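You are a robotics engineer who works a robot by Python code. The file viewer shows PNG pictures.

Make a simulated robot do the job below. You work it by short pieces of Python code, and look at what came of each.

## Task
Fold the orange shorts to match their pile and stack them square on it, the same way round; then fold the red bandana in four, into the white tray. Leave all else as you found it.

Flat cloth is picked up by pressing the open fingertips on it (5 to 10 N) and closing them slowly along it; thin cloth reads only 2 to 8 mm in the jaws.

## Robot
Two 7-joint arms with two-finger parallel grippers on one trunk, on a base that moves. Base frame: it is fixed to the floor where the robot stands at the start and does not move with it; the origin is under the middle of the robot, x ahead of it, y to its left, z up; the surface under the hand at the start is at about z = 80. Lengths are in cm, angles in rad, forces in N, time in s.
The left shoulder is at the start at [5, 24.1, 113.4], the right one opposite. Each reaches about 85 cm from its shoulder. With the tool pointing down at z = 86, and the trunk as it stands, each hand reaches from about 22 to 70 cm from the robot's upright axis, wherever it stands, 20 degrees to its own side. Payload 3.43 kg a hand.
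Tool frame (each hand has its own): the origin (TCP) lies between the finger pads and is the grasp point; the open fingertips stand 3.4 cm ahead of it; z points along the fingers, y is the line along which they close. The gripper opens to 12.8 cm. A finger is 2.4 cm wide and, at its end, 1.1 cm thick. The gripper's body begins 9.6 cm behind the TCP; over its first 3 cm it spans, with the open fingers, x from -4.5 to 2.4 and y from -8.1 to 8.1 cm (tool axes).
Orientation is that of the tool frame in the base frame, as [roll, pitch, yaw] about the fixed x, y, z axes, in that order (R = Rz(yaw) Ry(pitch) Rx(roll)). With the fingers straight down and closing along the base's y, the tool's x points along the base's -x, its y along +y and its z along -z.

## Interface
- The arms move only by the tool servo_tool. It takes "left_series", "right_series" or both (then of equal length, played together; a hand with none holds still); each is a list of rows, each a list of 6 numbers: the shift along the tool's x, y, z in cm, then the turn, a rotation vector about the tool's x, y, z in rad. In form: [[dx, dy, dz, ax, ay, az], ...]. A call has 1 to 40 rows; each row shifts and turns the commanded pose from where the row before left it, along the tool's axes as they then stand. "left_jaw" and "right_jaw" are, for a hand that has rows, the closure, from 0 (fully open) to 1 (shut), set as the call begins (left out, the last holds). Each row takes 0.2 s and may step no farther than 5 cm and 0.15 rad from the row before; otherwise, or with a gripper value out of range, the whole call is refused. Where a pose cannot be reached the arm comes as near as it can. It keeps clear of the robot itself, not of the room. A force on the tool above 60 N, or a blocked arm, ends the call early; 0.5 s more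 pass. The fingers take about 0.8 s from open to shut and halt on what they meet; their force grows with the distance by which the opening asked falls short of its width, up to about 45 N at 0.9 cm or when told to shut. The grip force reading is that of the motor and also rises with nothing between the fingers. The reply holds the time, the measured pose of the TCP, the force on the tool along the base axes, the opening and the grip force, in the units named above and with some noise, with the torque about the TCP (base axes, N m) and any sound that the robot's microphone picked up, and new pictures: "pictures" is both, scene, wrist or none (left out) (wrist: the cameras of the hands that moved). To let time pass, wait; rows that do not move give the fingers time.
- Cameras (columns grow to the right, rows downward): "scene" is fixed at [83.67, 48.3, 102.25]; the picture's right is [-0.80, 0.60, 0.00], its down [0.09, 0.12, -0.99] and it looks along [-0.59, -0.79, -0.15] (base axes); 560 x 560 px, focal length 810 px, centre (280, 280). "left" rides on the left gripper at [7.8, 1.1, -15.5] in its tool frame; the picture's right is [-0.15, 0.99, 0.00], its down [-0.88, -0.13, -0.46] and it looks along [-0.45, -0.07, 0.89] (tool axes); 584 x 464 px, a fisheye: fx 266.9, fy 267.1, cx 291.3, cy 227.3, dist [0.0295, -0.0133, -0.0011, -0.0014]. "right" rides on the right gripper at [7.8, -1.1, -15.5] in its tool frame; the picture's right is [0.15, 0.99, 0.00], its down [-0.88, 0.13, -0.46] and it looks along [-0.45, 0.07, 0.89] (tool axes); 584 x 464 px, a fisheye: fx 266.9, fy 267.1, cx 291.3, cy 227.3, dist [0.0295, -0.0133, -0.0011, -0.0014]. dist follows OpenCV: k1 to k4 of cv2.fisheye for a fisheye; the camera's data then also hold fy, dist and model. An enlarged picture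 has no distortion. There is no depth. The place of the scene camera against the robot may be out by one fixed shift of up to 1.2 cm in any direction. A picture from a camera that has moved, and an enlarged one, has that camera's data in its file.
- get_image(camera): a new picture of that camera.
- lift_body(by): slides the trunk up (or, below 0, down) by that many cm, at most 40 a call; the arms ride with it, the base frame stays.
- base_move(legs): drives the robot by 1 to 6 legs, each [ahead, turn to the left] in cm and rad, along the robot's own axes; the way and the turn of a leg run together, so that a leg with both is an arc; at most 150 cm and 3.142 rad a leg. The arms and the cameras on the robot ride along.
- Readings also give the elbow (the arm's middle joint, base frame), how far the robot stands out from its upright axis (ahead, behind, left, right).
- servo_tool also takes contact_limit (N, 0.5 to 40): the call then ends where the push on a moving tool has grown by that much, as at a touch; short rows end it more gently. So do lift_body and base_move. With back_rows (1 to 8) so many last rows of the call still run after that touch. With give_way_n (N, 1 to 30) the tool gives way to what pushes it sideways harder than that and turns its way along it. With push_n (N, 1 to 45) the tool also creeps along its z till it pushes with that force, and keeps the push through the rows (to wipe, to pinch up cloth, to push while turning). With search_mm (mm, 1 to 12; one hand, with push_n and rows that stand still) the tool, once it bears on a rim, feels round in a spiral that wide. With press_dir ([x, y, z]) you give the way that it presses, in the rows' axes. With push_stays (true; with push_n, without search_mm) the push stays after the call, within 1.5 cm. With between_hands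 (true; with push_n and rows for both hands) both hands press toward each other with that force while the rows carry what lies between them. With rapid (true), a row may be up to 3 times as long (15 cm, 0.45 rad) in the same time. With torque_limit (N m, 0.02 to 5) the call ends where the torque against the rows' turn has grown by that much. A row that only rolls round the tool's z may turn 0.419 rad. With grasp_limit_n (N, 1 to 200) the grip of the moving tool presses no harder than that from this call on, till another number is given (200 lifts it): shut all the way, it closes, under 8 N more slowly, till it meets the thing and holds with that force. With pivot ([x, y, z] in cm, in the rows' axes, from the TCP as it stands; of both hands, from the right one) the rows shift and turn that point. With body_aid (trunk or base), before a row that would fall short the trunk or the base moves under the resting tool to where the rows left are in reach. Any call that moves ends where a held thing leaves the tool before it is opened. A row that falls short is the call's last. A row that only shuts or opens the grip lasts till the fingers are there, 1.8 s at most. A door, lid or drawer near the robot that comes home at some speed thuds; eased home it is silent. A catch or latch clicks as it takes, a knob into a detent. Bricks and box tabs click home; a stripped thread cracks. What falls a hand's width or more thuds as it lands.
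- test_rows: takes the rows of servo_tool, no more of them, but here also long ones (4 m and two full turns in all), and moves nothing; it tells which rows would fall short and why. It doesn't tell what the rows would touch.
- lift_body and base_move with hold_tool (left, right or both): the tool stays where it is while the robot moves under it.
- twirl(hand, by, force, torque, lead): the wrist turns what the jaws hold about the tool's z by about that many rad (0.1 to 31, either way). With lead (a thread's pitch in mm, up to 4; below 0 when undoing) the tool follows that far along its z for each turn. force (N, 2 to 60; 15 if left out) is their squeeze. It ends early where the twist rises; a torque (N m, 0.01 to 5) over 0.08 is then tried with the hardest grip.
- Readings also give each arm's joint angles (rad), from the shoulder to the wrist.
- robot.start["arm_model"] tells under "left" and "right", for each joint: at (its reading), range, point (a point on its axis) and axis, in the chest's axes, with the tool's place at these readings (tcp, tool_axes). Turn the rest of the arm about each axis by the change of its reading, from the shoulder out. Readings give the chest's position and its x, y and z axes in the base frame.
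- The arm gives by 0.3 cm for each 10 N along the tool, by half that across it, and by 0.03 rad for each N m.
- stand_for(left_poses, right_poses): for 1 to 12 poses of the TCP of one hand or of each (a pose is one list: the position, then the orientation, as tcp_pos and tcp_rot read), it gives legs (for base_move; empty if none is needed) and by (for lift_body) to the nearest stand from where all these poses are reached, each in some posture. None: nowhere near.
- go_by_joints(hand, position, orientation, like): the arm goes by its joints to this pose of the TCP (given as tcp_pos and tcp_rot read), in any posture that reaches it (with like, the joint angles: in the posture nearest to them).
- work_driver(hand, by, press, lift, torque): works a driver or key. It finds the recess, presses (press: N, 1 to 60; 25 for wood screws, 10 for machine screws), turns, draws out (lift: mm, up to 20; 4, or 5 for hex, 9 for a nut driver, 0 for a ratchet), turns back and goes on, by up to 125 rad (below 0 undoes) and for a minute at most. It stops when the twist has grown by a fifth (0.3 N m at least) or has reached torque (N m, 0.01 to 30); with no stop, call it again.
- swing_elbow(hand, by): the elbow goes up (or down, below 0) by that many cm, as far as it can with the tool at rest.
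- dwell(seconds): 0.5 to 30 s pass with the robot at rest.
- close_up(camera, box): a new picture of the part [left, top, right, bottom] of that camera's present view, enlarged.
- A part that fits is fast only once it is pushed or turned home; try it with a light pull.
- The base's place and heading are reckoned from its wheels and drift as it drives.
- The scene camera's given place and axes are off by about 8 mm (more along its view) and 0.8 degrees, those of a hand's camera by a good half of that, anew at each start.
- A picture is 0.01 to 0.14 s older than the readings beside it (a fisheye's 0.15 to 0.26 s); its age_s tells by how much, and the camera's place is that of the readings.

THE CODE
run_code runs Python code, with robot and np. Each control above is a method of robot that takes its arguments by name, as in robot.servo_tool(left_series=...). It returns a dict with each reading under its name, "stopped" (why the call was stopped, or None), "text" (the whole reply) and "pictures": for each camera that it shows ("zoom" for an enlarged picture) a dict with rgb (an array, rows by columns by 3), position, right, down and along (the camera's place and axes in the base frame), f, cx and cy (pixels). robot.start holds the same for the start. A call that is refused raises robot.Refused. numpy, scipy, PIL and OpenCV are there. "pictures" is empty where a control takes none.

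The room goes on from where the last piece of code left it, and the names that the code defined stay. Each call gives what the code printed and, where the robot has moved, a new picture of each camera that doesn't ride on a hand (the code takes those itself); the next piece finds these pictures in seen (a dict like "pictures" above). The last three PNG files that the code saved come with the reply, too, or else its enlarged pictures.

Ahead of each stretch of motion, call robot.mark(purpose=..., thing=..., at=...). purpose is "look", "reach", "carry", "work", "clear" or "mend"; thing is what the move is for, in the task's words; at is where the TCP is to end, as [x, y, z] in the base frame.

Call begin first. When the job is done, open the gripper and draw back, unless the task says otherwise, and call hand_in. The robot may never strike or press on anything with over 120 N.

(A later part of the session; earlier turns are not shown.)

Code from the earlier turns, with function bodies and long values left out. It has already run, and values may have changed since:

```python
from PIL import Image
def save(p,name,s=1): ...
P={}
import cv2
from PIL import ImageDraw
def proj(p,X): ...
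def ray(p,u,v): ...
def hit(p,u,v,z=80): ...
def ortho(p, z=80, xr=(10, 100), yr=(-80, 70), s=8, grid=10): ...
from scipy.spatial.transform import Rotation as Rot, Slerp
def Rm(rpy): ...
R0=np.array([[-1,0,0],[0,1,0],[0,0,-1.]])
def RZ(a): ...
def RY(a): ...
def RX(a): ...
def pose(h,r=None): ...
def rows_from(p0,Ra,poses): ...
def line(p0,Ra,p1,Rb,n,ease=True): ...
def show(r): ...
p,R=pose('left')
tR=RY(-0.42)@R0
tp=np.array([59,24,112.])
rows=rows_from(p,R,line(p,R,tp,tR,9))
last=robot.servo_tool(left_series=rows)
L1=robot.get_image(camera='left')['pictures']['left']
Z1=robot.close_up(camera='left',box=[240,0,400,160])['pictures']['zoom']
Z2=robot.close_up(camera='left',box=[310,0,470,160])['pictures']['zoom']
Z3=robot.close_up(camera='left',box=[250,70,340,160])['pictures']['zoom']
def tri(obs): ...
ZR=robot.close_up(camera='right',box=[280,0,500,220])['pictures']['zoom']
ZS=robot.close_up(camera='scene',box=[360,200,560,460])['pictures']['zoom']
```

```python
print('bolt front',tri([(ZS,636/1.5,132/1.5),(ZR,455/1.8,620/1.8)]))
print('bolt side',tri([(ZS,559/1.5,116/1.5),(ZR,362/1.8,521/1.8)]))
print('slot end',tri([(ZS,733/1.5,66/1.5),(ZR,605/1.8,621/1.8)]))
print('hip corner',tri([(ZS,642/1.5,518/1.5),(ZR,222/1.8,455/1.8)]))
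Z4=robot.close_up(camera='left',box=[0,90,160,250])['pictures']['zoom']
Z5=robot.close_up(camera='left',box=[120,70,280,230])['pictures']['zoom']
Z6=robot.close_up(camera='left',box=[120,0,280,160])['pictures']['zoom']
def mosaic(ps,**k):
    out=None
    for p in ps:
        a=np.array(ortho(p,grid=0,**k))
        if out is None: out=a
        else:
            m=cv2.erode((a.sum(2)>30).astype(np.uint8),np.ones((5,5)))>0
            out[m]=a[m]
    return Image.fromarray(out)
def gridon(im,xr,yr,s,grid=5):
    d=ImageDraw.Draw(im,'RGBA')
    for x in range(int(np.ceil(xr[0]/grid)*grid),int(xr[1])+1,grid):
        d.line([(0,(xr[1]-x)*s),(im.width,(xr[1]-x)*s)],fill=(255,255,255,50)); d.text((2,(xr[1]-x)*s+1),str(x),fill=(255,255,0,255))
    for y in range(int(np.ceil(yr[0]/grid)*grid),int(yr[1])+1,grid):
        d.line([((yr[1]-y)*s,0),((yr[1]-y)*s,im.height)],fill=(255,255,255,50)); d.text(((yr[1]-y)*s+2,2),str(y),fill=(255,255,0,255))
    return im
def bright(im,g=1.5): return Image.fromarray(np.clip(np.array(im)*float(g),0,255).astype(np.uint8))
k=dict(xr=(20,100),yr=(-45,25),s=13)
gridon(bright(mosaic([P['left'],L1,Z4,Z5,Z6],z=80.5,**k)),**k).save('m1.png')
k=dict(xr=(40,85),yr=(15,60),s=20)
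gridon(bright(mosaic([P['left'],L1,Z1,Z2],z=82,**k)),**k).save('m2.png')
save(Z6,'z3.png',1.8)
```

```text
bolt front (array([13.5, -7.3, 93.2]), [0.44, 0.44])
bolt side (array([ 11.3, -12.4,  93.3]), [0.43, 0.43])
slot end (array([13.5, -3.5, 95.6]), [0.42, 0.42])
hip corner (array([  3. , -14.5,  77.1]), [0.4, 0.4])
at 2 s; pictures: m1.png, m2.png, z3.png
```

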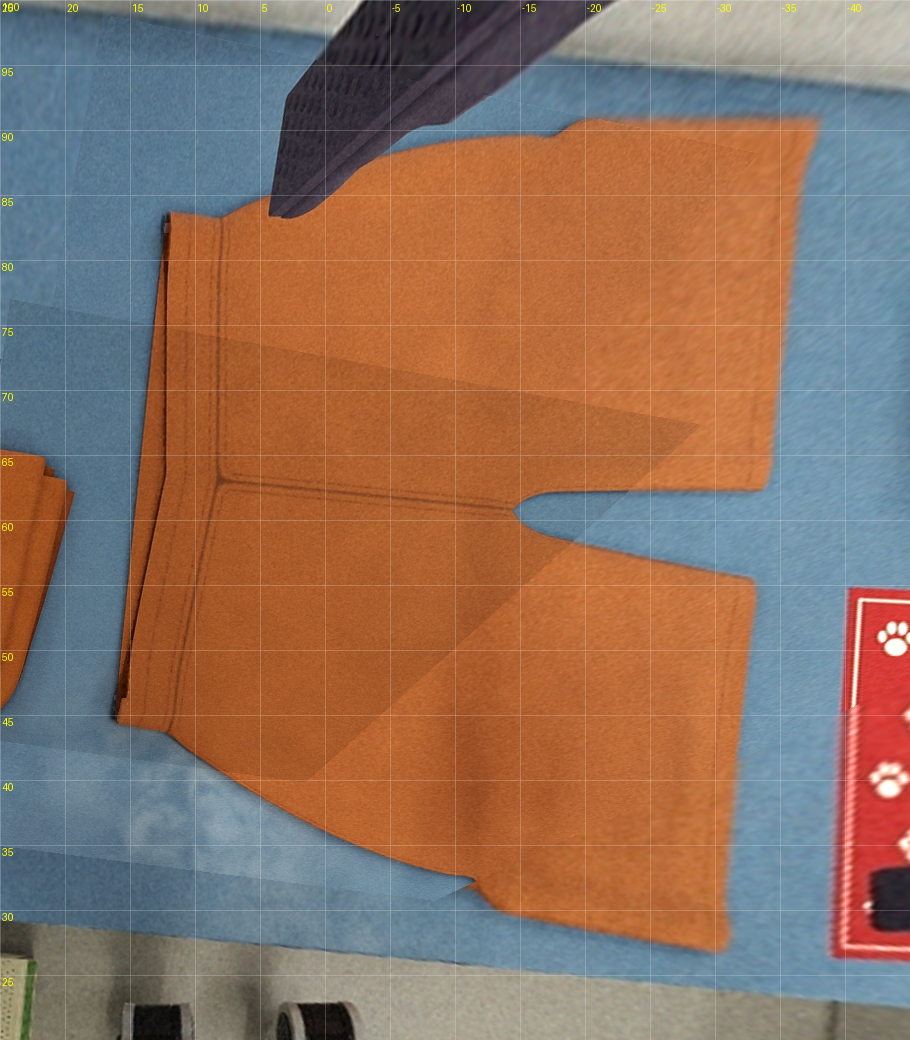

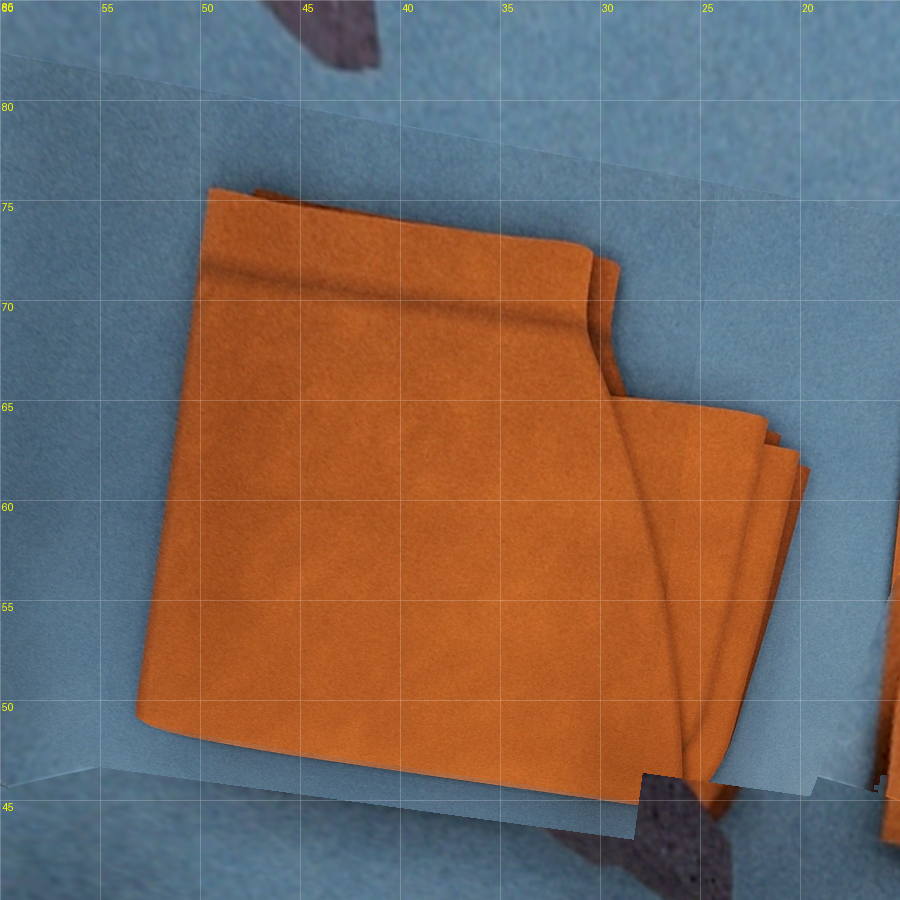

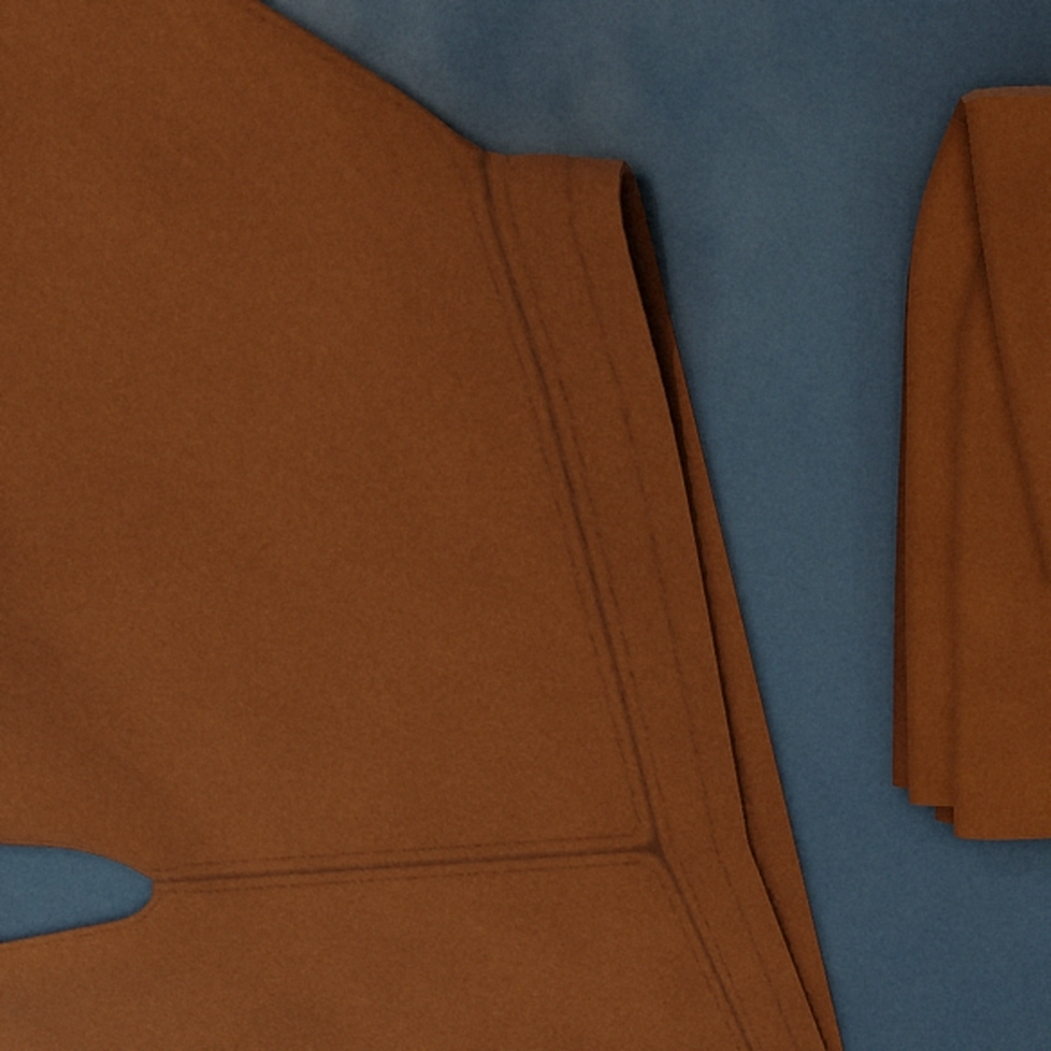

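```python
print('upper shelf corner',tri([(P['left'],970/2,130/2),(ZR,862/1.8,950/1.8)]))
print('mid shelf corner',tri([(P['left'],798/2,147/2),(ZR,476/1.8,868/1.8)]))
print('base shelf corner',tri([(P['left'],725/2,163/2),(ZR,329/1.8,838/1.8)]))
def hity(p,u,v,y):
    d=ray(p,u,v); return (p['position']+d*(y-p['position'][1])/d[1]).round(1)
for y in (-16,-14,-12):
    print(y,hity(ZS,597/1.5,670/1.5,y),hity(ZS,650/1.5,545/1.5,y),hity(ZS,642/1.5,518/1.5,y),hity(ZS,570/1.5,230/1.5,y))
ZL=robot.close_up(camera='right',box=[470,100,584,260])['pictures']['zoom']; save(ZL,'z1.png',1.5)
AM=robot.start['arm_model']
def fk(h,q):
    m=AM[h]; R=np.eye(3); t=np.zeros(3); pts=[]
    for i in range(7):
        pt=R@np.array(m['point'][i])+t; ax=R@np.array(m['axis'][i]); pts.append(pt)
        Q=Rot.from_rotvec(ax/np.linalg.norm(ax)*(q[i]-m['at'][i])).as_matrix()
        R=Q@R; t=Q@(t-pt)+pt
    return R@np.array(m['tcp'])+t, R@np.array(m['tool_axes']).T, np.array(pts)
print(fk('left',last['left_joint angles']))
```

```text
upper shelf corner (array([23.7, 40.8, 82.6]), [0.36, 0.36])
mid shelf corner (array([23.2, 41.4, 46.7]), [0.37, 0.37])
base shelf corner (array([23.2, 40.9, 10.1]), [0.1, 0.1])
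-16 [  2.9 -16.   70.8] [ -0.1 -16.   75.4] [  0.5 -16.   76.6] [  5.5 -16.   88.6]
-14 [  5.4 -14.   71.8] [  2.5 -14.   76.2] [  3.1 -14.   77.4] [  7.9 -14.   89. ]
-12 [  7.9 -12.   72.7] [  5.1 -12.   77.1] [  5.7 -12.   78.2] [ 10.4 -12.   89.4]
(array([59.04239884, 24.02377068, -1.33664447]), array([[-0.91398988,  0.00616209,  0.4057069 ],
       [ 0.00408738,  0.99998519, -0.00597837],
       [-0.40574251, -0.00380662, -0.91398463]]), array([[ 5.        , 17.68      ,  0.        ],
       [ 5.        , 24.12      ,  0.        ],
       [11.86564126, 30.02404369,  2.10238869],
       [28.96843315, 42.28425021,  7.76525421],
       [36.41164497, 37.48966927, 11.98480292],
       [49.46186276, 24.16269524, 20.23080673],
       [51.69576102, 24.12848071, 15.20501048]]))
at 2 s; pictures: z1.png
```

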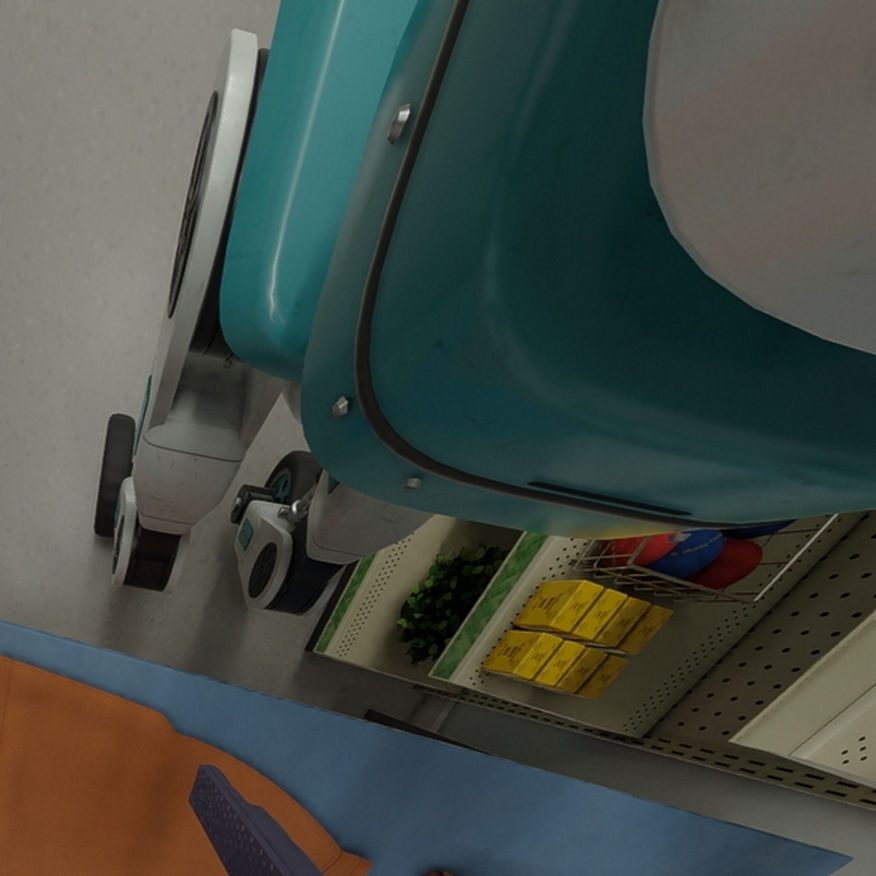

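```python
def ori(yaw=0,tilt=0,roll=0):
    # yaw about base z; tilt>0: fingers point ahead (about closing axis); roll about tool x
    return RZ(yaw)@RY(-tilt)@R0@RX(roll)
def tcp_of(tip,R): return np.array(tip,float)-3.4*R[:,2]
def tipP(tip,R): return (tcp_of(tip,R),R)
def rel(ps,base):
    bx,by,h=base; Q=RZ(-h)
    return [(Q@(p-np.array([bx,by,0])),Q@R) for p,R in ps]
def test(L=None,Rr=None,base=None):
    kw={}
    if L: kw['left_series']=rows_from(*pose('left'),rel(L,base) if base else L)
    if Rr: kw['right_series']=rows_from(*pose('right'),rel(Rr,base) if base else Rr)
    return robot.test_rows(**kw)['text']
th=-0.096
print('first grasp')
for t in (0,0.15,0.3):
    print(t,test([tipP((46.5,13,90),ori(th,t)),tipP((46.5,13,80),ori(th,t))],[tipP((29,-28,90),ori(th,t)),tipP((29,-28,80),ori(th,t))]))
print('release far, base +13')
for t in (0.4,0.5,0.6,0.7):
    print(t,test([tipP((82,9.5,95),ori(th,t-.2)),tipP((82,9.5,81),ori(th,t-.2))],[tipP((80,-34.5,95),ori(th,t)),tipP((89,-34.5,81),ori(th,t))],base=(13,0,0)))
print('second grasp')
for x in (35,40,45,50):
    print(x,test([tipP((x,10,95),ori(th)),tipP((x,-12,90),ori(th)),tipP((x,-12,80),ori(th))],[tipP((45,-40,95),ori(th)),tipP((x+20.5,-14,90),ori(th)),tipP((x+20.5,-14,80),ori(th))]))
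```

```text
first grasp
0 every row is in reach
0.15 right hand would fall short: row 1, 2 (row 1: joint 4 at its end (1 is at the shoulder); short by 3.4 cm and 0.07 rad; the last pose is in reach with the trunk moved by 5.0 cm; with body_aid the robot looks for a place from which the rows are in reach)
0.3 right hand would fall short: row 1, 2 (row 1: joint 4 at its end (1 is at the shoulder); short by 6.0 cm and 0.192 rad; the last pose is in reach with the trunk moved by -25.0 cm; with body_aid the robot looks for a place from which the rows are in reach)
release far, base +13
0.4 right hand would fall short: row 2 (row 2: joint 1, 2 at its end (1 is at the shoulder); short by 12.4 cm and 0.0 rad; the last pose is in reach with the trunk moved by -10.0 cm; with body_aid the robot looks for a place from which the rows are in reach)
0.5 right hand would fall short: row 2 (row 2: joint 1, 2 at its end (1 is at the shoulder); short by 9.9 cm and 0.0 rad; another posture of the arm reaches the last pose; with body_aid the robot looks for a place from which the rows are in reach)
0.6 right hand would fall short: row 2 (row 2: joint 1, 2 at its end (1 is at the shoulder); short by 8.0 cm and 0.0 rad; another posture of the arm reaches the last pose; with body_aid the robot looks for a place from which the rows are in reach)
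0.7 right hand would fall short: row 2 (row 2: joint 1, 2 at its end (1 is at the shoulder); short by 6.8 cm and 0.0 rad; another posture of the arm reaches the last pose; with body_aid the robot looks for a place from which the rows are in reach)
second grasp
35 right hand would fall short: row 2, 3 (row 2: joint 1, 2 at its end (1 is at the shoulder); short by 7.2 cm and 0.0 rad; another posture of the arm reaches the last pose; with body_aid the robot looks for a place from which the rows are in reach)
40 right hand would fall short: row 2, 3 (row 2: joint 1, 2 at its end (1 is at the shoulder); short by 11.0 cm and 0.0 rad; another posture of the arm reaches the last pose; with body_aid the robot looks for a place from which the rows are in reach)
45 right hand would fall short: row 2, 3 (row 2: joint 1, 2 at its end (1 is at the shoulder); short by 14.9 cm and 0.0 rad; no clear posture reaches the last pose from here; it does with the base 10.0 cm ahead and 0.0 to the left; it does with the tool turned by [0.175, -0.209, 0.0] rad about the base axes; with body_aid the robot looks for a place from which the rows are in reach)
50 right hand would fall short: row 2, 3 (row 2: joint 1, 2 at its end (1 is at the shoulder); short by 19.0 cm and 0.0 rad; no clear posture reaches the last pose from here; it does with the base 10.0 cm ahead and 0.0 to the left; it does with the tool turned by [-0.052, -0.524, 0.0] rad about the base axes; with body_aid the robot looks for a place from which the rows are in reach)
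at 2 s; pictures: scene
```

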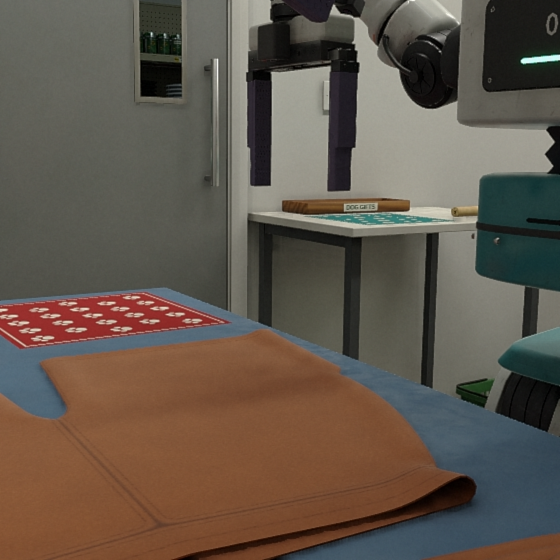

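```python
from scipy.optimize import least_squares
CH=np.array([0,0,113.4])
def ik(h,p,R,q0,w=0.02,ez=None,dz=0):
    lim=np.array(AM[h]['range']); q0=np.clip(q0,lim[:,0]+.02,lim[:,1]-.02); p=np.array(p)-CH-[0,0,dz]
    def f(q):
        a,B,pts=fk(h,q)
        e=[(a-p),20*Rot.from_matrix(B@R.T).as_rotvec(),w*(q-q0)]
        if ez is not None: e.append([0.01*(pts[3][2]-ez)])
        return np.concatenate(e)
    s=least_squares(f,q0,bounds=(lim[:,0]+.01,lim[:,1]-.01),xtol=1e-5,ftol=1e-6)
    a,B,pts=fk(h,s.x)
    return s.x,np.linalg.norm(s.fun[:6]),pts+CH+[0,0,dz]
def follow(h,q,keys,n=6,ez=None):
    # keys: list of (name,(p,R),base)
    prev=None
    for name,ps,base in keys:
        p,R=rel([ps],base)[0]
        seq=[(p,R)] if prev is None else line(*prev,p,R,n,False)
        worst=0
        for a,B in seq:
            q,e,pts=ik(h,a,B,q,ez=ez); worst=max(worst,e)
        prev=(p,R)
        Q=RZ(base[2]); el=Q@pts[3]+[base[0],base[1],0]
        print(' ',name,np.round(q,2),'err %.2f'%worst,'elbow',el.round(0),'rel',pts[3].round(0))
    return q
def place_ori(t,yaw=-0.14): return RZ(yaw)@RY(-t)@ori(-np.pi/2)
b0=(0,0,0);b1=(13.5,0,0);b2=(10,0,0.4)
keysR=[('A',tipP((29.3,-26.7,80),ori(th,0)),b0),('A2',tipP((54,-29,105),ori(th,0.2)),b0),('B',tipP((89,-33,81),ori(th,.55)),b1),('C',tipP((65.5,-13,80),ori(th)),b1),('C2',tipP((65.5,-13,112),ori(th-.3)),b1),('D',tipP((73,27,112),place_ori(1.1)),b2),('E',tipP((46,29,84),place_ori(.7)),b2)]
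keysL=[('A',tipP((45.5,12.3,80),ori(th,0.3)),b0),('A2',tipP((56,11,93),ori(th,0.2)),b0),('B',tipP((82,8.7,81),ori(th,.3)),b1),('C0',tipP((65,-14,80),ori(th,.2)),b1),('C',tipP((45,-12,80),ori(th,.2)),b1),('C2',tipP((48,-5,112),ori(th-.3)),b1),('D',tipP((76,47,112),place_ori(1.1)),b2),('E',tipP((49,49,84),place_ori(.7)),b2)]
for q0 in ([1.78,0.9,-1.4,2.2,1.86,-1.74,1.47],[1.78,0.9,-1.4,2.2,-1.28,1.74,-1.67],[1.78,0.9,1.4,2.2,-1.86,-1.74,-1.47],[1.78,0.9,1.4,2.2,1.28,1.74,1.67]):
    print(q0); follow('right',np.array(q0),keysR,ez=2)
print('left'); follow('left',np.array(last['left_joint angles']),keysL,ez=2)
```

```text
[1.78, 0.9, -1.4, 2.2, 1.86, -1.74, 1.47]
  A [ 1.8   1.23 -2.1   2.42  1.38 -1.31  1.29] err 0.00 elbow [ 17. -53. 115.] rel [ 17. -53. 115.]
  A2 [ 1.62  0.76 -1.04  1.5   1.4  -1.99  0.76] err 0.00 elbow [ 29. -44. 116.] rel [ 29. -44. 116.]
  B [ 1.67  0.43 -2.31  0.8   1.9  -0.65  0.47] err 0.00 elbow [ 47. -36. 115.] rel [ 34. -36. 115.]
  C [ 1.66  0.43 -1.92  1.43  1.7  -1.28  1.06] err 0.00 elbow [ 47. -35. 115.] rel [ 34. -35. 115.]
  C2 [ 2.    0.31 -1.43  1.06  1.82 -2.    1.23] err 0.00 elbow [ 46. -32. 126.] rel [ 32. -32. 126.]
  D [ 1.61 -0.33 -1.16  0.82  0.18 -1.79  2.9 ] err 0.00 elbow [ 46.   2. 115.] rel [ 34. -12. 115.]
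  E [ 0.62 -0.39 -1.14  1.5  -0.32 -2.    2.99] err 4.23 elbow [34. -1. 91.] rel [ 22. -11.  91.]
[1.78, 0.9, -1.4, 2.2, -1.28, 1.74, -1.67]
  A [ 1.8   1.23 -2.1   2.42 -1.76  1.31 -1.85] err 0.00 elbow [ 17. -53. 115.] rel [ 17. -53. 115.]
  A2 [ 1.62  0.76 -1.04  1.5  -1.74  1.99 -2.38] err 0.00 elbow [ 29. -44. 116.] rel [ 29. -44. 116.]
  B [ 1.67  0.43 -2.31  0.8  -1.25  0.65 -2.67] err 0.00 elbow [ 47. -36. 115.] rel [ 34. -36. 115.]
  C [ 1.66  0.43 -1.92  1.43 -1.44  1.28 -2.09] err 0.00 elbow [ 47. -35. 115.] rel [ 34. -35. 115.]
  C2 [ 2.    0.31 -1.43  1.06 -1.33  2.   -1.91] err 0.00 elbow [ 46. -32. 126.] rel [ 32. -32. 126.]
  D [ 1.66 -0.32 -1.25  0.82 -2.85  1.78 -0.2 ] err 0.00 elbow [ 46.   1. 116.] rel [ 34. -13. 116.]
  E [ 1.24 -0.39 -1.57  1.31 -2.5   1.97  0.52] err 1.38 elbow [ 43.   3. 104.] rel [ 31. -10. 104.]
[1.78, 0.9, 1.4, 2.2, -1.86, -1.74, -1.47]
  A [ 2.24 -0.39  2.56  2.39 -1.59 -0.82 -1.57] err 3.68 elbow [ 29. -13. 130.] rel [ 29. -13. 130.]
  A2 [ 2.53 -0.39  2.49  1.5  -2.38 -1.18 -0.51] err 3.55 elbow [ 23. -13. 136.] rel [ 23. -13. 136.]
  B [ 1.66 -0.17  2.29  0.8  -1.85 -0.67 -0.58] err 0.00 elbow [ 49. -20. 115.] rel [ 36. -20. 115.]
  C [ 1.81 -0.39  2.56  0.92 -2.31 -1.31 -0.13] err 6.24 elbow [ 47. -13. 119.] rel [ 34. -13. 119.]
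  C2 [ 2.37 -0.39  2.56  0.77 -2.44 -1.84  0.32] err 6.50 elbow [ 40. -13. 133.] rel [ 27. -13. 133.]
  D [ 1.97 -0.39  2.56  0.04 -2.77 -1.36  2.36] err 13.53 elbow [ 45.   0. 123.] rel [ 32. -13. 123.]
  E [ 1.49 -0.39  2.56  0.04 -2.3  -1.57  2.43] err 26.44 elbow [ 46.   1. 109.] rel [ 34. -13. 109.]
[1.78, 0.9, 1.4, 2.2, 1.28, 1.74, 1.67]
  A [ 2.24 -0.39  2.56  2.39  1.55  0.82  1.57] err 3.68 elbow [ 29. -13. 130.] rel [ 29. -13. 130.]
  A2 [ 2.53 -0.39  2.49  1.5   0.76  1.18  2.63] err 3.55 elbow [ 23. -13. 136.] rel [ 23. -13. 136.]
  B [ 1.66 -0.17  2.29  0.8   1.29  0.67  2.57] err 0.00 elbow [ 49. -20. 115.] rel [ 36. -20. 115.]
  C [ 1.82 -0.39  2.56  0.94  0.85  1.3   2.99] err 6.24 elbow [ 47. -13. 119.] rel [ 34. -13. 119.]
  C2 [ 2.52 -0.39  2.56  1.15  0.81  1.65  2.99] err 7.32 elbow [ 37. -13. 136.] rel [ 23. -13. 136.]
  D [ 2.13 -0.39  2.56  1.19  2.32  0.82  2.99] err 26.99 elbow [ 43.  -0. 128.] rel [ 30. -13. 128.]
  E [ 1.76 -0.39  2.56  1.82  2.16  1.61  2.99] err 36.80 elbow [ 46.   1. 117.] rel [ 34. -13. 117.]
left
  A [ 1.67  0.63 -1.94  2.05  1.18 -1.2   1.42] err 0.00 elbow [ 31.  41. 115.] rel [ 31.  41. 115.]
  A2 [ 1.63  0.46 -1.47  1.48  1.46 -1.58  0.92] err 0.00 elbow [ 34.  36. 115.] rel [ 34.  36. 115.]
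  B [ 1.66  0.07 -2.13  0.79  1.87 -1.    0.6 ] err 0.00 elbow [ 50.  25. 115.] rel [ 36.  25. 115.]
  C0 [ 1.67 -0.33 -2.02  0.94  1.76 -1.16  1.16] err 0.00 elbow [ 47.  12. 115.] rel [ 34.  12. 115.]
  C [ 1.66 -0.21 -1.85  1.76  1.4  -1.33  1.91] err 0.00 elbow [ 48.  16. 115.] rel [ 35.  16. 115.]
  C2 [ 1.96 -0.01 -1.16  1.43  1.94 -2.    1.2 ] err 0.00 elbow [ 47.  22. 126.] rel [ 33.  22. 126.]
  D [ 1.61  0.6  -1.25  1.04  1.57 -0.79 -1.72] err 0.00 elbow [ 24.  49. 115.] rel [ 32.  40. 115.]
  E [ 1.85  1.26 -2.19  1.89  1.46 -0.51 -1.45] err 0.00 elbow [  4.  55. 115.] rel [ 16.  53. 115.]
at 2 s; pictures: none, as the robot has not moved
```

```python
def margin(h,q):
    lim=np.array(AM[h]['range']); return np.minimum(q-lim[:,0],lim[:,1]-q)
def best(h,p,R,seeds):
    out=[]
    lim=np.array(AM[h]['range']); pp=np.array(p)-CH
    for q0 in seeds:
        def f(q):
            a,B,pts=fk(h,q); m=np.minimum(q-lim[:,0],lim[:,1]-q)
            return np.concatenate([a-pp,20*Rot.from_matrix(B@R.T).as_rotvec(),0.3*np.maximum(0,0.5-m)**2,0.002*(q-q0)])
        s=least_squares(f,np.array(q0),bounds=(lim[:,0],lim[:,1]),xtol=1e-4,ftol=1e-5,max_nfev=60)
        out.append((np.linalg.norm(s.fun[:6]),s.x))
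    e,q=min(out,key=lambda t:t[0]); return e,q,fk(h,q)[2]+CH
sR=[[1.6,-.2,-1.3,1,-2.4,1.6,-0.2]]; sL=[[1.7,.6,-1.5,1.4,1.5,-.7,-1.5]]
for base in [(13.5,0,.3),(8,0,.45),(8,0,.6),(4,0,.6),(0,0,.6),(4,0,.75),(8,6,.5)]:
    print(base)
    for nm,tipR,tipL,ts in [('D',(71.3,25.3,111),(74.2,45.6,111),(1.0,1.3)),('E',(45.6,28.9,84),(48.4,49.2,84),(0.3,0.7))]:
        for t in ts:
            p,R=rel([tipP(tipR,place_ori(t))],base)[0]; e,q,pts=best('right',p,R,sR)
            p,R=rel([tipP(tipL,place_ori(t))],base)[0]; e2,q2,pts2=best('left',p,R,sL)
            print('  ',nm,t,'R err %.1f'%e,q.round(2),pts[3].round(0),'| L err %.1f'%e2,q2.round(1),(RZ(base[2])@pts2[3]+[base[0],base[1],0]).round(0))
```

```text
(13.5, 0, 0.3)
   D 1.0 R err 0.0 [ 1.94 -0.36 -1.65  0.91 -2.18  1.71  0.03] [ 31. -11. 123.] | L err 0.0 [ 1.8  0.9 -1.5  1.4  1.6 -0.8 -1.5] [ 23.  53. 117.]
   D 1.3 R err 0.0 [ 1.85 -0.37 -1.74  1.07 -2.48  1.8   0.18] [ 32. -11. 121.] | L err 0.0 [ 1.6  1.1 -1.4  1.6  1.3 -0.4 -1.3] [ 19.  55. 113.]
   E 0.3 R err 1.0 [ 1.44 -0.4  -1.57  1.25 -1.97  1.69  0.5 ] [ 33. -10. 110.] | L err 0.0 [ 1.6  1.3 -1.7  1.9  1.5 -1.2 -1.5] [ 11.  56. 113.]
   E 0.7 R err 4.3 [ 1.17 -0.4  -1.57  1.47 -2.56  1.95  0.52] [ 31. -10. 102.] | L err 0.0 [ 1.4  1.6 -1.8  2.1  1.4 -0.6 -1.5] [  2.  54. 113.]
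(8, 0, 0.45)
   D 1.0 R err 0.0 [ 1.95 -0.15 -1.78  0.97 -2.11  1.66  0.04] [ 33. -18. 124.] | L err 0.0 [ 1.8  0.4 -1.5  0.9  1.8 -0.8 -1.8] [ 22.  47. 119.]
   D 1.3 R err 0.0 [ 1.92 -0.17 -1.92  1.13 -2.34  1.71  0.25] [ 34. -17. 123.] | L err 0.0 [ 1.6  0.6 -1.4  1.2  1.6 -0.4 -1.7] [ 19.  50. 114.]
   E 0.3 R err 0.0 [ 1.53 -0.22 -1.64  1.25 -1.85  1.64  0.49] [ 35. -15. 112.] | L err 0.0 [ 1.6  0.9 -1.7  1.5  1.6 -1.2 -1.5] [ 11.  54. 113.]
   E 0.7 R err 0.0 [ 1.47 -0.4  -1.77  1.25 -2.16  1.83  0.65] [ 33. -10. 110.] | L err 0.0 [ 1.4  1.2 -1.6  1.8  1.4 -0.7 -1.5] [  2.  55. 111.]
(8, 0, 0.6)
   D 1.0 R err 0.0 [ 2.12  0.04 -2.02  1.21 -1.89  1.62  0.21] [ 32. -24. 129.] | L err 0.0 [ 1.7  0.1 -1.3  0.4  1.8 -0.9 -2.1] [ 24.  40. 119.]
   D 1.3 R err 0.0 [ 2.07 -0.02 -2.12  1.34 -2.13  1.71  0.41] [ 33. -22. 127.] | L err 0.0 [ 1.6  0.3 -1.3  0.9  1.8 -0.5 -2. ] [ 19.  46. 113.]
   E 0.3 R err 0.0 [ 1.62 -0.03 -1.75  1.43 -1.74  1.58  0.64] [ 36. -21. 115.] | L err 0.0 [ 1.6  0.6 -1.7  1.3  1.6 -1.2 -1.6] [ 11.  51. 113.]
   E 0.7 R err 0.0 [ 1.62 -0.27 -1.9   1.4  -1.93  1.76  0.84] [ 34. -14. 114.] | L err 0.0 [ 1.4  0.9 -1.6  1.6  1.5 -0.7 -1.6] [  2.  53. 110.]
(4, 0, 0.6)
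   D 1.0 R err 0.0 [ 2.01  0.08 -1.91  1.08 -2.04  1.62  0.08] [ 33. -25. 126.] | L err 2.1 [ 1.7 -0.1 -1.3  0.1  1.8 -0.8 -2.2] [ 22.  35. 119.]
   D 1.3 R err 0.0 [ 2.01  0.02 -2.11  1.24 -2.22  1.65  0.33] [ 33. -23. 126.] | L err 0.0 [ 1.6  0.1 -1.3  0.5  2.1 -0.5 -2.3] [ 20.  41. 115.]
   E 0.3 R err 0.0 [ 1.62  0.02 -1.75  1.37 -1.75  1.56  0.53] [ 36. -23. 114.] | L err 0.0 [ 1.5  0.5 -1.7  1.1  1.6 -1.2 -1.7] [ 11.  49. 113.]
   E 0.7 R err 0.0 [ 1.62 -0.2  -1.92  1.38 -1.96  1.72  0.76] [ 35. -16. 114.] | L err 0.0 [ 1.4  0.8 -1.6  1.5  1.5 -0.7 -1.6] [  2.  53. 110.]
(0, 0, 0.6)
   D 1.0 R err 0.0 [ 1.9   0.08 -1.78  0.92 -2.2   1.59 -0.06] [ 35. -25. 123.] | L err 4.9 [ 1.7 -0.2 -1.5  0.1  2.  -0.7 -2.2] [ 19.  34. 118.]
   D 1.3 R err 0.0 [ 1.91  0.07 -2.01  1.11 -2.36  1.6   0.21] [ 35. -24. 123.] | L err 2.3 [ 1.6 -0.1 -1.4  0.1  2.3 -0.5 -2.5] [ 19.  35. 115.]
   E 0.3 R err 0.0 [ 1.6   0.05 -1.73  1.28 -1.77  1.55  0.42] [ 36. -24. 114.] | L err 0.0 [ 1.5  0.3 -1.6  0.9  1.7 -1.2 -1.8] [ 11.  46. 112.]
   E 0.7 R err 0.0 [ 1.62 -0.13 -1.92  1.34 -2.    1.67  0.68] [ 35. -18. 114.] | L err 0.0 [ 1.4  0.7 -1.6  1.3  1.6 -0.7 -1.7] [  1.  52. 109.]
(4, 0, 0.75)
   D 1.0 R err 0.0 [ 2.14  0.27 -2.09  1.31 -1.93  1.62  0.21] [ 31. -31. 129.] | L err 4.9 [ 1.7 -0.3 -1.6  0.1  2.2 -0.7 -2.2] [ 19.  33. 118.]
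   D 1.3 R err 0.0 [ 2.11  0.21 -2.22  1.44 -2.15  1.69  0.43] [ 32. -29. 128.] | L err 2.3 [ 1.6 -0.2 -1.4  0.1  2.4 -0.6 -2.6] [ 19.  34. 115.]
   E 0.3 R err 0.0 [ 1.66  0.22 -1.79  1.55 -1.72  1.55  0.66] [ 36. -29. 116.] | L err 0.0 [ 1.5  0.2 -1.6  0.8  1.7 -1.2 -1.8] [ 11.  45. 112.]
   E 0.7 R err 0.0 [ 1.75 -0.06 -2.05  1.54 -1.81  1.64  0.92] [ 36. -20. 118.] | L err 0.0 [ 1.4  0.5 -1.6  1.3  1.6 -0.7 -1.8] [  1.  50. 109.]
(8, 6, 0.5)
   D 1.0 R err 0.0 [ 2.13  0.11 -1.95  1.38 -1.94  1.63  0.23] [ 32. -26. 129.] | L err 0.0 [ 1.7  0.3 -1.4  1.   1.6 -0.8 -1.6] [ 23.  51. 118.]
   D 1.3 R err 0.0 [ 2.08  0.05 -2.06  1.51 -2.2   1.73  0.43] [ 33. -24. 128.] | L err 0.0 [ 1.6  0.5 -1.5  1.3  1.3 -0.4 -1.3] [ 19.  55. 114.]
   E 0.3 R err 0.0 [ 1.65  0.02 -1.77  1.61 -1.73  1.56  0.68] [ 36. -23. 116.] | L err 0.0 [ 1.6  0.8 -1.7  1.6  1.5 -1.2 -1.3] [ 12.  59. 114.]
   E 0.7 R err 0.0 [ 1.67 -0.23 -1.93  1.61 -1.91  1.74  0.93] [ 35. -15. 116.] | L err 0.0 [ 1.4  1.1 -1.6  1.9  1.2 -0.7 -1.2] [  3.  60. 110.]
at 2 s; pictures: none, as the robot has not moved
```

```python
qr=np.array(last['right_joint angles'])
for ztip in (90,94):
  pre=tipP((30.5,-27,ztip),ori(th,0))
  for ez in (2,8):
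    q1,e,pts=ik('right',*pre,np.array([1.8,1.23,-2.1,2.42,-1.76,1.31,-1.85]),w=0.002,ez=ez)
    print(ztip,q1.round(2),round(e,2),pts[3].round(0))
    for t in np.linspace(0,1,7):
        a,B,pts=fk('right',qr+(q1-qr)*t); print('   ',(a+CH).round(0),B[:,2].round(2),(pts[3]+CH).round(0))
```

```text
90 [ 1.77  1.27 -1.63  2.4  -1.44  1.62 -1.92] 0.0 [ 16. -53. 115.]
    [ 30. -23. 102.] [-0. -0. -1.] [ 13. -46. 134.]
    [ 30. -30. 102.] [ 0.07  0.03 -1.  ] [  6. -50. 131.]
    [ 29. -33. 101.] [ 0.09  0.11 -0.99] [  2. -53. 125.]
    [ 29. -32.  98.] [ 0.08  0.21 -0.98] [  2. -55. 119.]
    [ 29. -30.  96.] [ 0.04  0.25 -0.97] [  6. -55. 115.]
    [ 30. -27.  94.] [-0.    0.18 -0.98] [ 11. -55. 113.]
    [ 30. -27.  93.] [-0. -0. -1.] [ 16. -53. 115.]
90 [ 2.34  1.2  -2.27  2.4  -1.36  1.41 -1.96] 0.0 [ 15. -52. 121.]
    [ 30. -23. 102.] [-0. -0. -1.] [ 13. -46. 134.]
    [ 30. -30. 103.] [ 0.1   0.07 -0.99] [  4. -50. 130.]
    [ 30. -32. 101.] [ 0.14  0.22 -0.96] [  1. -53. 123.]
    [ 30. -30.  98.] [ 0.12  0.36 -0.92] [  2. -55. 117.]
    [ 30. -25.  96.] [ 0.05  0.4  -0.92] [  7. -55. 114.]
    [ 30. -24.  94.] [-0.01  0.27 -0.96] [ 12. -54. 116.]
    [ 31. -27.  93.] [-0. -0. -1.] [ 15. -52. 121.]
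94 [ 1.72  1.25 -1.42  2.37 -1.32  1.74 -1.91] 0.0 [ 16. -53. 115.]
    [ 30. -23. 102.] [-0. -0. -1.] [ 13. -46. 134.]
    [ 30. -29. 103.] [ 0.07  0.03 -1.  ] [  6. -50. 131.]
    [ 29. -32. 102.] [ 0.09  0.12 -0.99] [  2. -53. 125.]
    [ 28. -32. 100.] [ 0.08  0.21 -0.98] [  3. -55. 119.]
    [ 29. -30.  98.] [ 0.03  0.25 -0.97] [  6. -55. 115.]
    [ 30. -28.  97.] [-0.01  0.18 -0.98] [ 11. -55. 113.]
    [ 31. -27.  97.] [-0. -0. -1.] [ 16. -53. 115.]
94 [ 2.34  1.21 -2.1   2.37 -1.25  1.54 -1.97] 0.0 [ 15. -53. 121.]
    [ 30. -23. 102.] [-0. -0. -1.] [ 13. -46. 134.]
    [ 30. -30. 103.] [ 0.09  0.07 -0.99] [  4. -50. 130.]
    [ 29. -32. 102.] [ 0.14  0.22 -0.97] [  1. -53. 124.]
    [ 29. -30. 100.] [ 0.12  0.36 -0.93] [  2. -55. 117.]
    [ 30. -26.  98.] [ 0.05  0.39 -0.92] [  7. -55. 114.]
    [ 30. -24.  97.] [-0.01  0.27 -0.96] [ 12. -54. 116.]
    [ 31. -27.  97.] [-0. -0. -1.] [ 15. -53. 121.]
at 2 s; pictures: none, as the robot has not moved
```

```python
def eul(R): return Rot.from_matrix(R).as_euler('xyz').tolist()
def jaw(w): return float(np.clip(1-w/12.8,0,1))
pre=tipP((29.5,-26.7,89),ori(th,0))
q1,e,pts=ik('right',*pre,np.array([1.8,1.23,-1.7,2.42,-1.5,1.6,-1.9]),w=0.002,ez=2); print(q1.round(2),e)
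robot.mark(purpose='reach',thing='orange shorts, near hem corner',at=pre[0].tolist())
last=robot.go_by_joints(hand='right',position=pre[0].tolist(),orientation=eul(pre[1]),like=q1.tolist()); show(last)
preL=tipP((44.5,12.3,88),ori(th,0.3))
robot.mark(purpose='reach',thing='orange shorts, near waist corner',at=preL[0].tolist())
last=robot.servo_tool(left_series=rows_from(*pose('left'),line(*pose('left'),*preL,9)),left_jaw=jaw(5)); show(last)
print(last['right_joint angles'])
def img(c): return robot.get_image(camera=c)['pictures'][c]
L2=img('left');R2=img('right'); save(L2,'l.png',2); save(R2,'r.png',2)
```

```text
[ 1.78  1.28 -1.68  2.44 -1.46  1.58 -1.89] 1.3577482566424057e-08
t 6.6 stopped None
left [58.99, 24.0, 112.0] [-3.138, 0.419, 3.14] F [1.1, 0.3, 0.1] w 12.79 g 0.1 el [28.8, 42.4, 121.6]
right [29.5, -26.74, 92.4] [3.14, 0.0, 3.046] F [1.5, -0.6, 0.1] w 12.79 g 0.1 el [15.5, -53.3, 114.6]
chest [-0.0, 0.0, 113.37] base [-0.14, 0.01, 0.003]
t 8.7 stopped None
left [43.51, 12.46, 91.14] [3.14, 0.304, 3.051] F [1.5, 1.0, 0.3] w 4.96 g 0.0 el [30.1, 42.4, 113.1]
right [29.49, -26.71, 92.4] [3.14, 0.0, 3.046] F [1.8, 0.2, -0.3] w 12.79 g 0.0 el [15.5, -53.3, 114.6]
chest [-0.0, -0.0, 113.46] base [-0.14, 0.01, 0.003]
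[1.686, 1.29, -1.583, 2.438, -1.473, 1.607, -1.894]
at 9 s; pictures: scene, l.png, r.png
```

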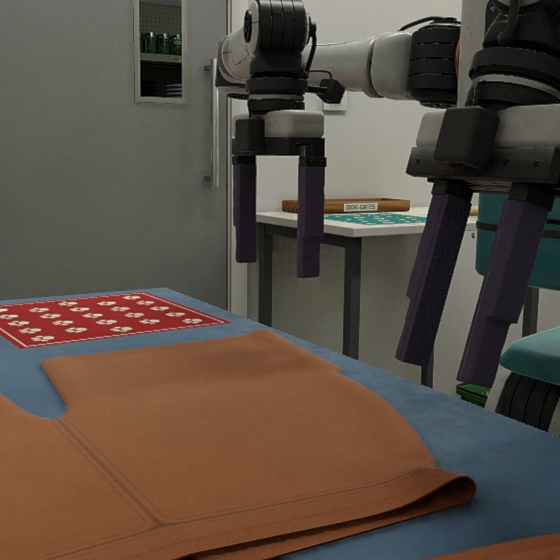

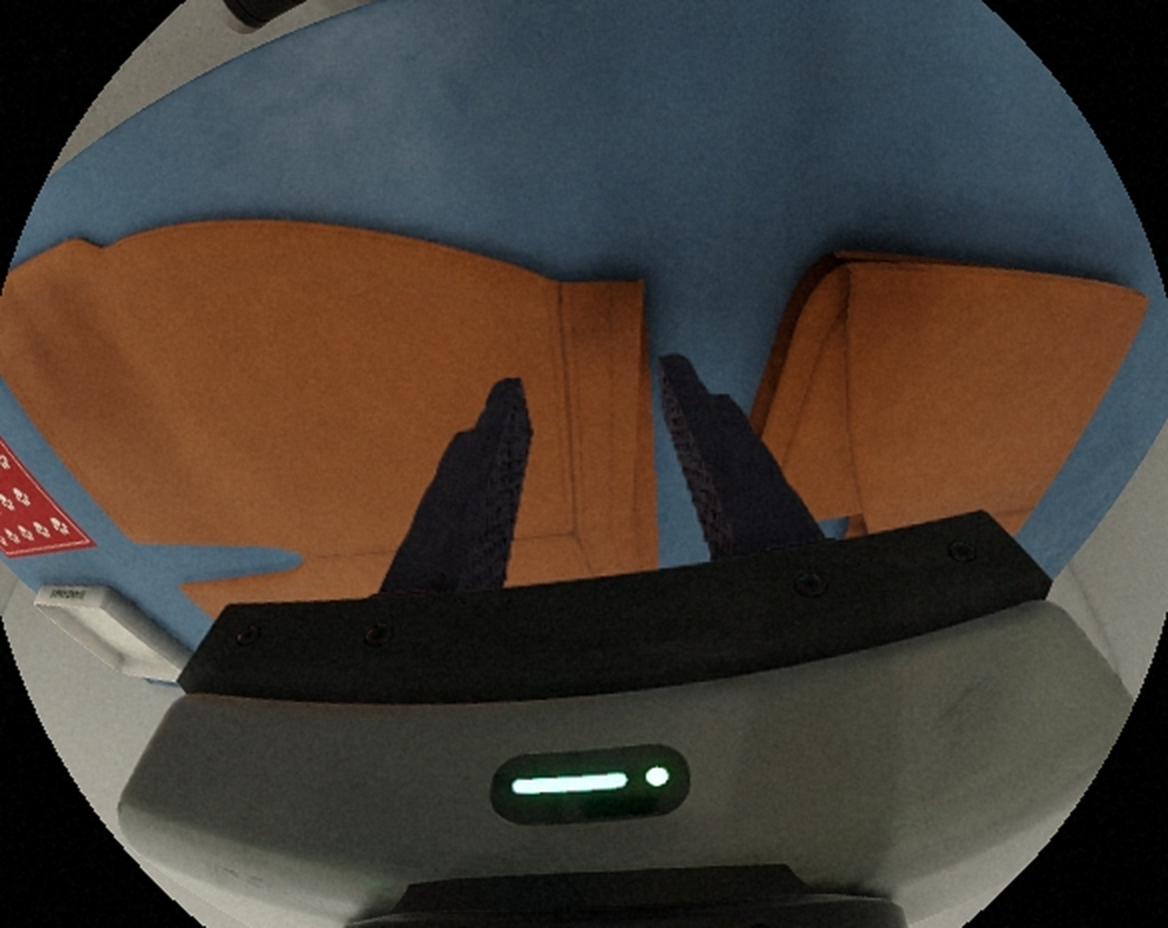

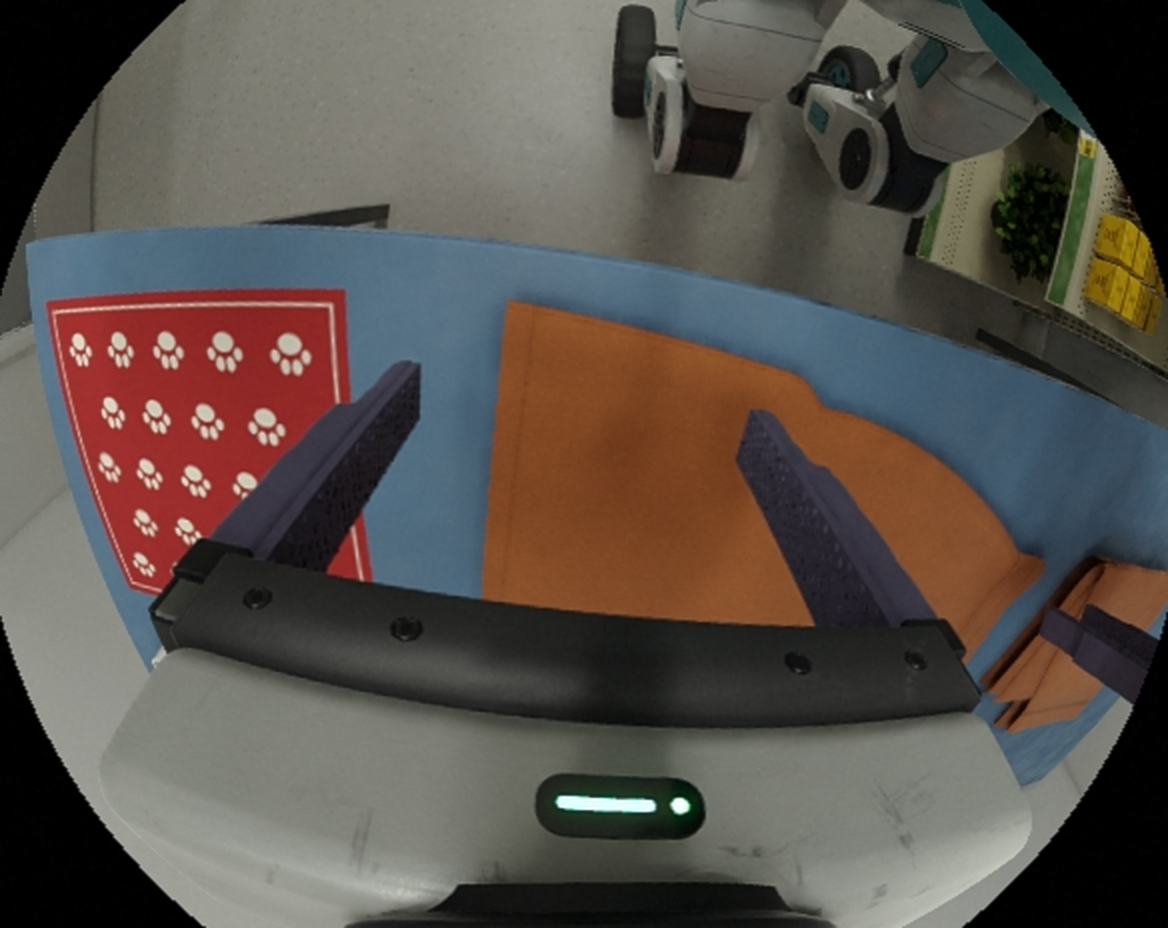

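```python
print('waist corner',tri([(L2,643/2,281/2),(P['left'],659/2,417/2),(Z6,625/1.8,162/1.8)]), hit(L2,643/2,281/2,80.7))
print('band seam',tri([(L2,560/2,282/2),(P['left'],604/2,412/2),(Z6,484/1.8,151/1.8)]), hit(L2,560/2,282/2,80.7))
print('hem corner',tri([(R2,509/2,301/2),(P['right'],472/2,262/2),(P['left'],108/2,323/2)]), hit(R2,509/2,301/2,80.2))
print('step',hit(R2,790/2,373/2,80.2))
print('bandana',tri([(R2,345/2,290/2),(P['right'],350/2,243/2),(P['left'],63/2,343/2)]),hit(R2,345/2,290/2,80.1))
print('pile near-left',tri([(L2,1146/2,295/2),(P['left'],1047/2,428/2),(Z2,857/1.8,166/1.8)]))
print('pile near-right top',tri([(L2,850/2,264/2),(Z6,965/1.8,93/1.8)]))
print('crotch',tri([(L2,303/2,560/2),(Z6,153/1.8,886/1.8)]))
print('seam top',tri([(L2,578/2,534/2),(Z6,655/1.8,851/1.8)]))
def toolpt(h,xyz,r=None):
    p,R=pose(h,r); return p+R@np.array(xyz,float)
def zoom(c,box): return robot.close_up(camera=c,box=box)['pictures']['zoom']
def drawtips(p,h,w,name,s=1.8):
    im=Image.fromarray(p['rgb']).resize((int(p['rgb'].shape[1]*s),int(p['rgb'].shape[0]*s)),Image.LANCZOS); im=bright(im,1.8); d=ImageDraw.Draw(im)
    for sg in (-1,1):
        pts=[toolpt(h,[x,sg*y,3.4]) for x,y in [(-1.2,w/2),(1.2,w/2),(1.2,w/2+1.1),(-1.2,w/2+1.1),(-1.2,w/2)]]
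        d.line([tuple((proj(p,q)+.5)*s) for q in pts],fill=(0,255,0))
    im.save(name)
Za=zoom('left',[210,110,390,290]); drawtips(Za,'left',4.96,'z1.png')
Zb=zoom('right',[170,80,410,320]); drawtips(Zb,'right',12.79,'z2.png')
Zc=zoom('left',[380,100,584,304]); save(Zc,'z3.png',1.8)
```

```text
waist corner (array([44.2, 16. , 79.3]), [0.21, 0.23, 0.28]) [43.24863504 15.94888946 80.7       ]
band seam (array([43.4, 11.9, 78.8]), [0.18, 0.2, 0.26]) [42.36169739 12.15504179 80.7       ]
hem corner (array([ 26.9, -30.6,  80.4]), [0.08, 0.05, 0.11]) [ 27.05319506 -30.63184952  80.2       ]
step [ 30.04391161 -14.79182687  80.2       ]
bandana (array([ 26.5, -40.1,  79.7]), [0.06, 0.15, 0.11]) [ 26.44531632 -39.86041232  80.1       ]
pile near-left (array([48.9, 54.3, 81.1]), [0.4, 0.36, 0.48])
pile near-right top (array([44.3, 26.2, 80.9]), [0.32, 0.32])
crotch (array([ 61.7, -16.6,  78.5]), [0.03, 0.03])
seam top (array([63.8,  7.7, 78.8]), [0.33, 0.33])
at 9 s; pictures: z1.png, z2.png, z3.png
```

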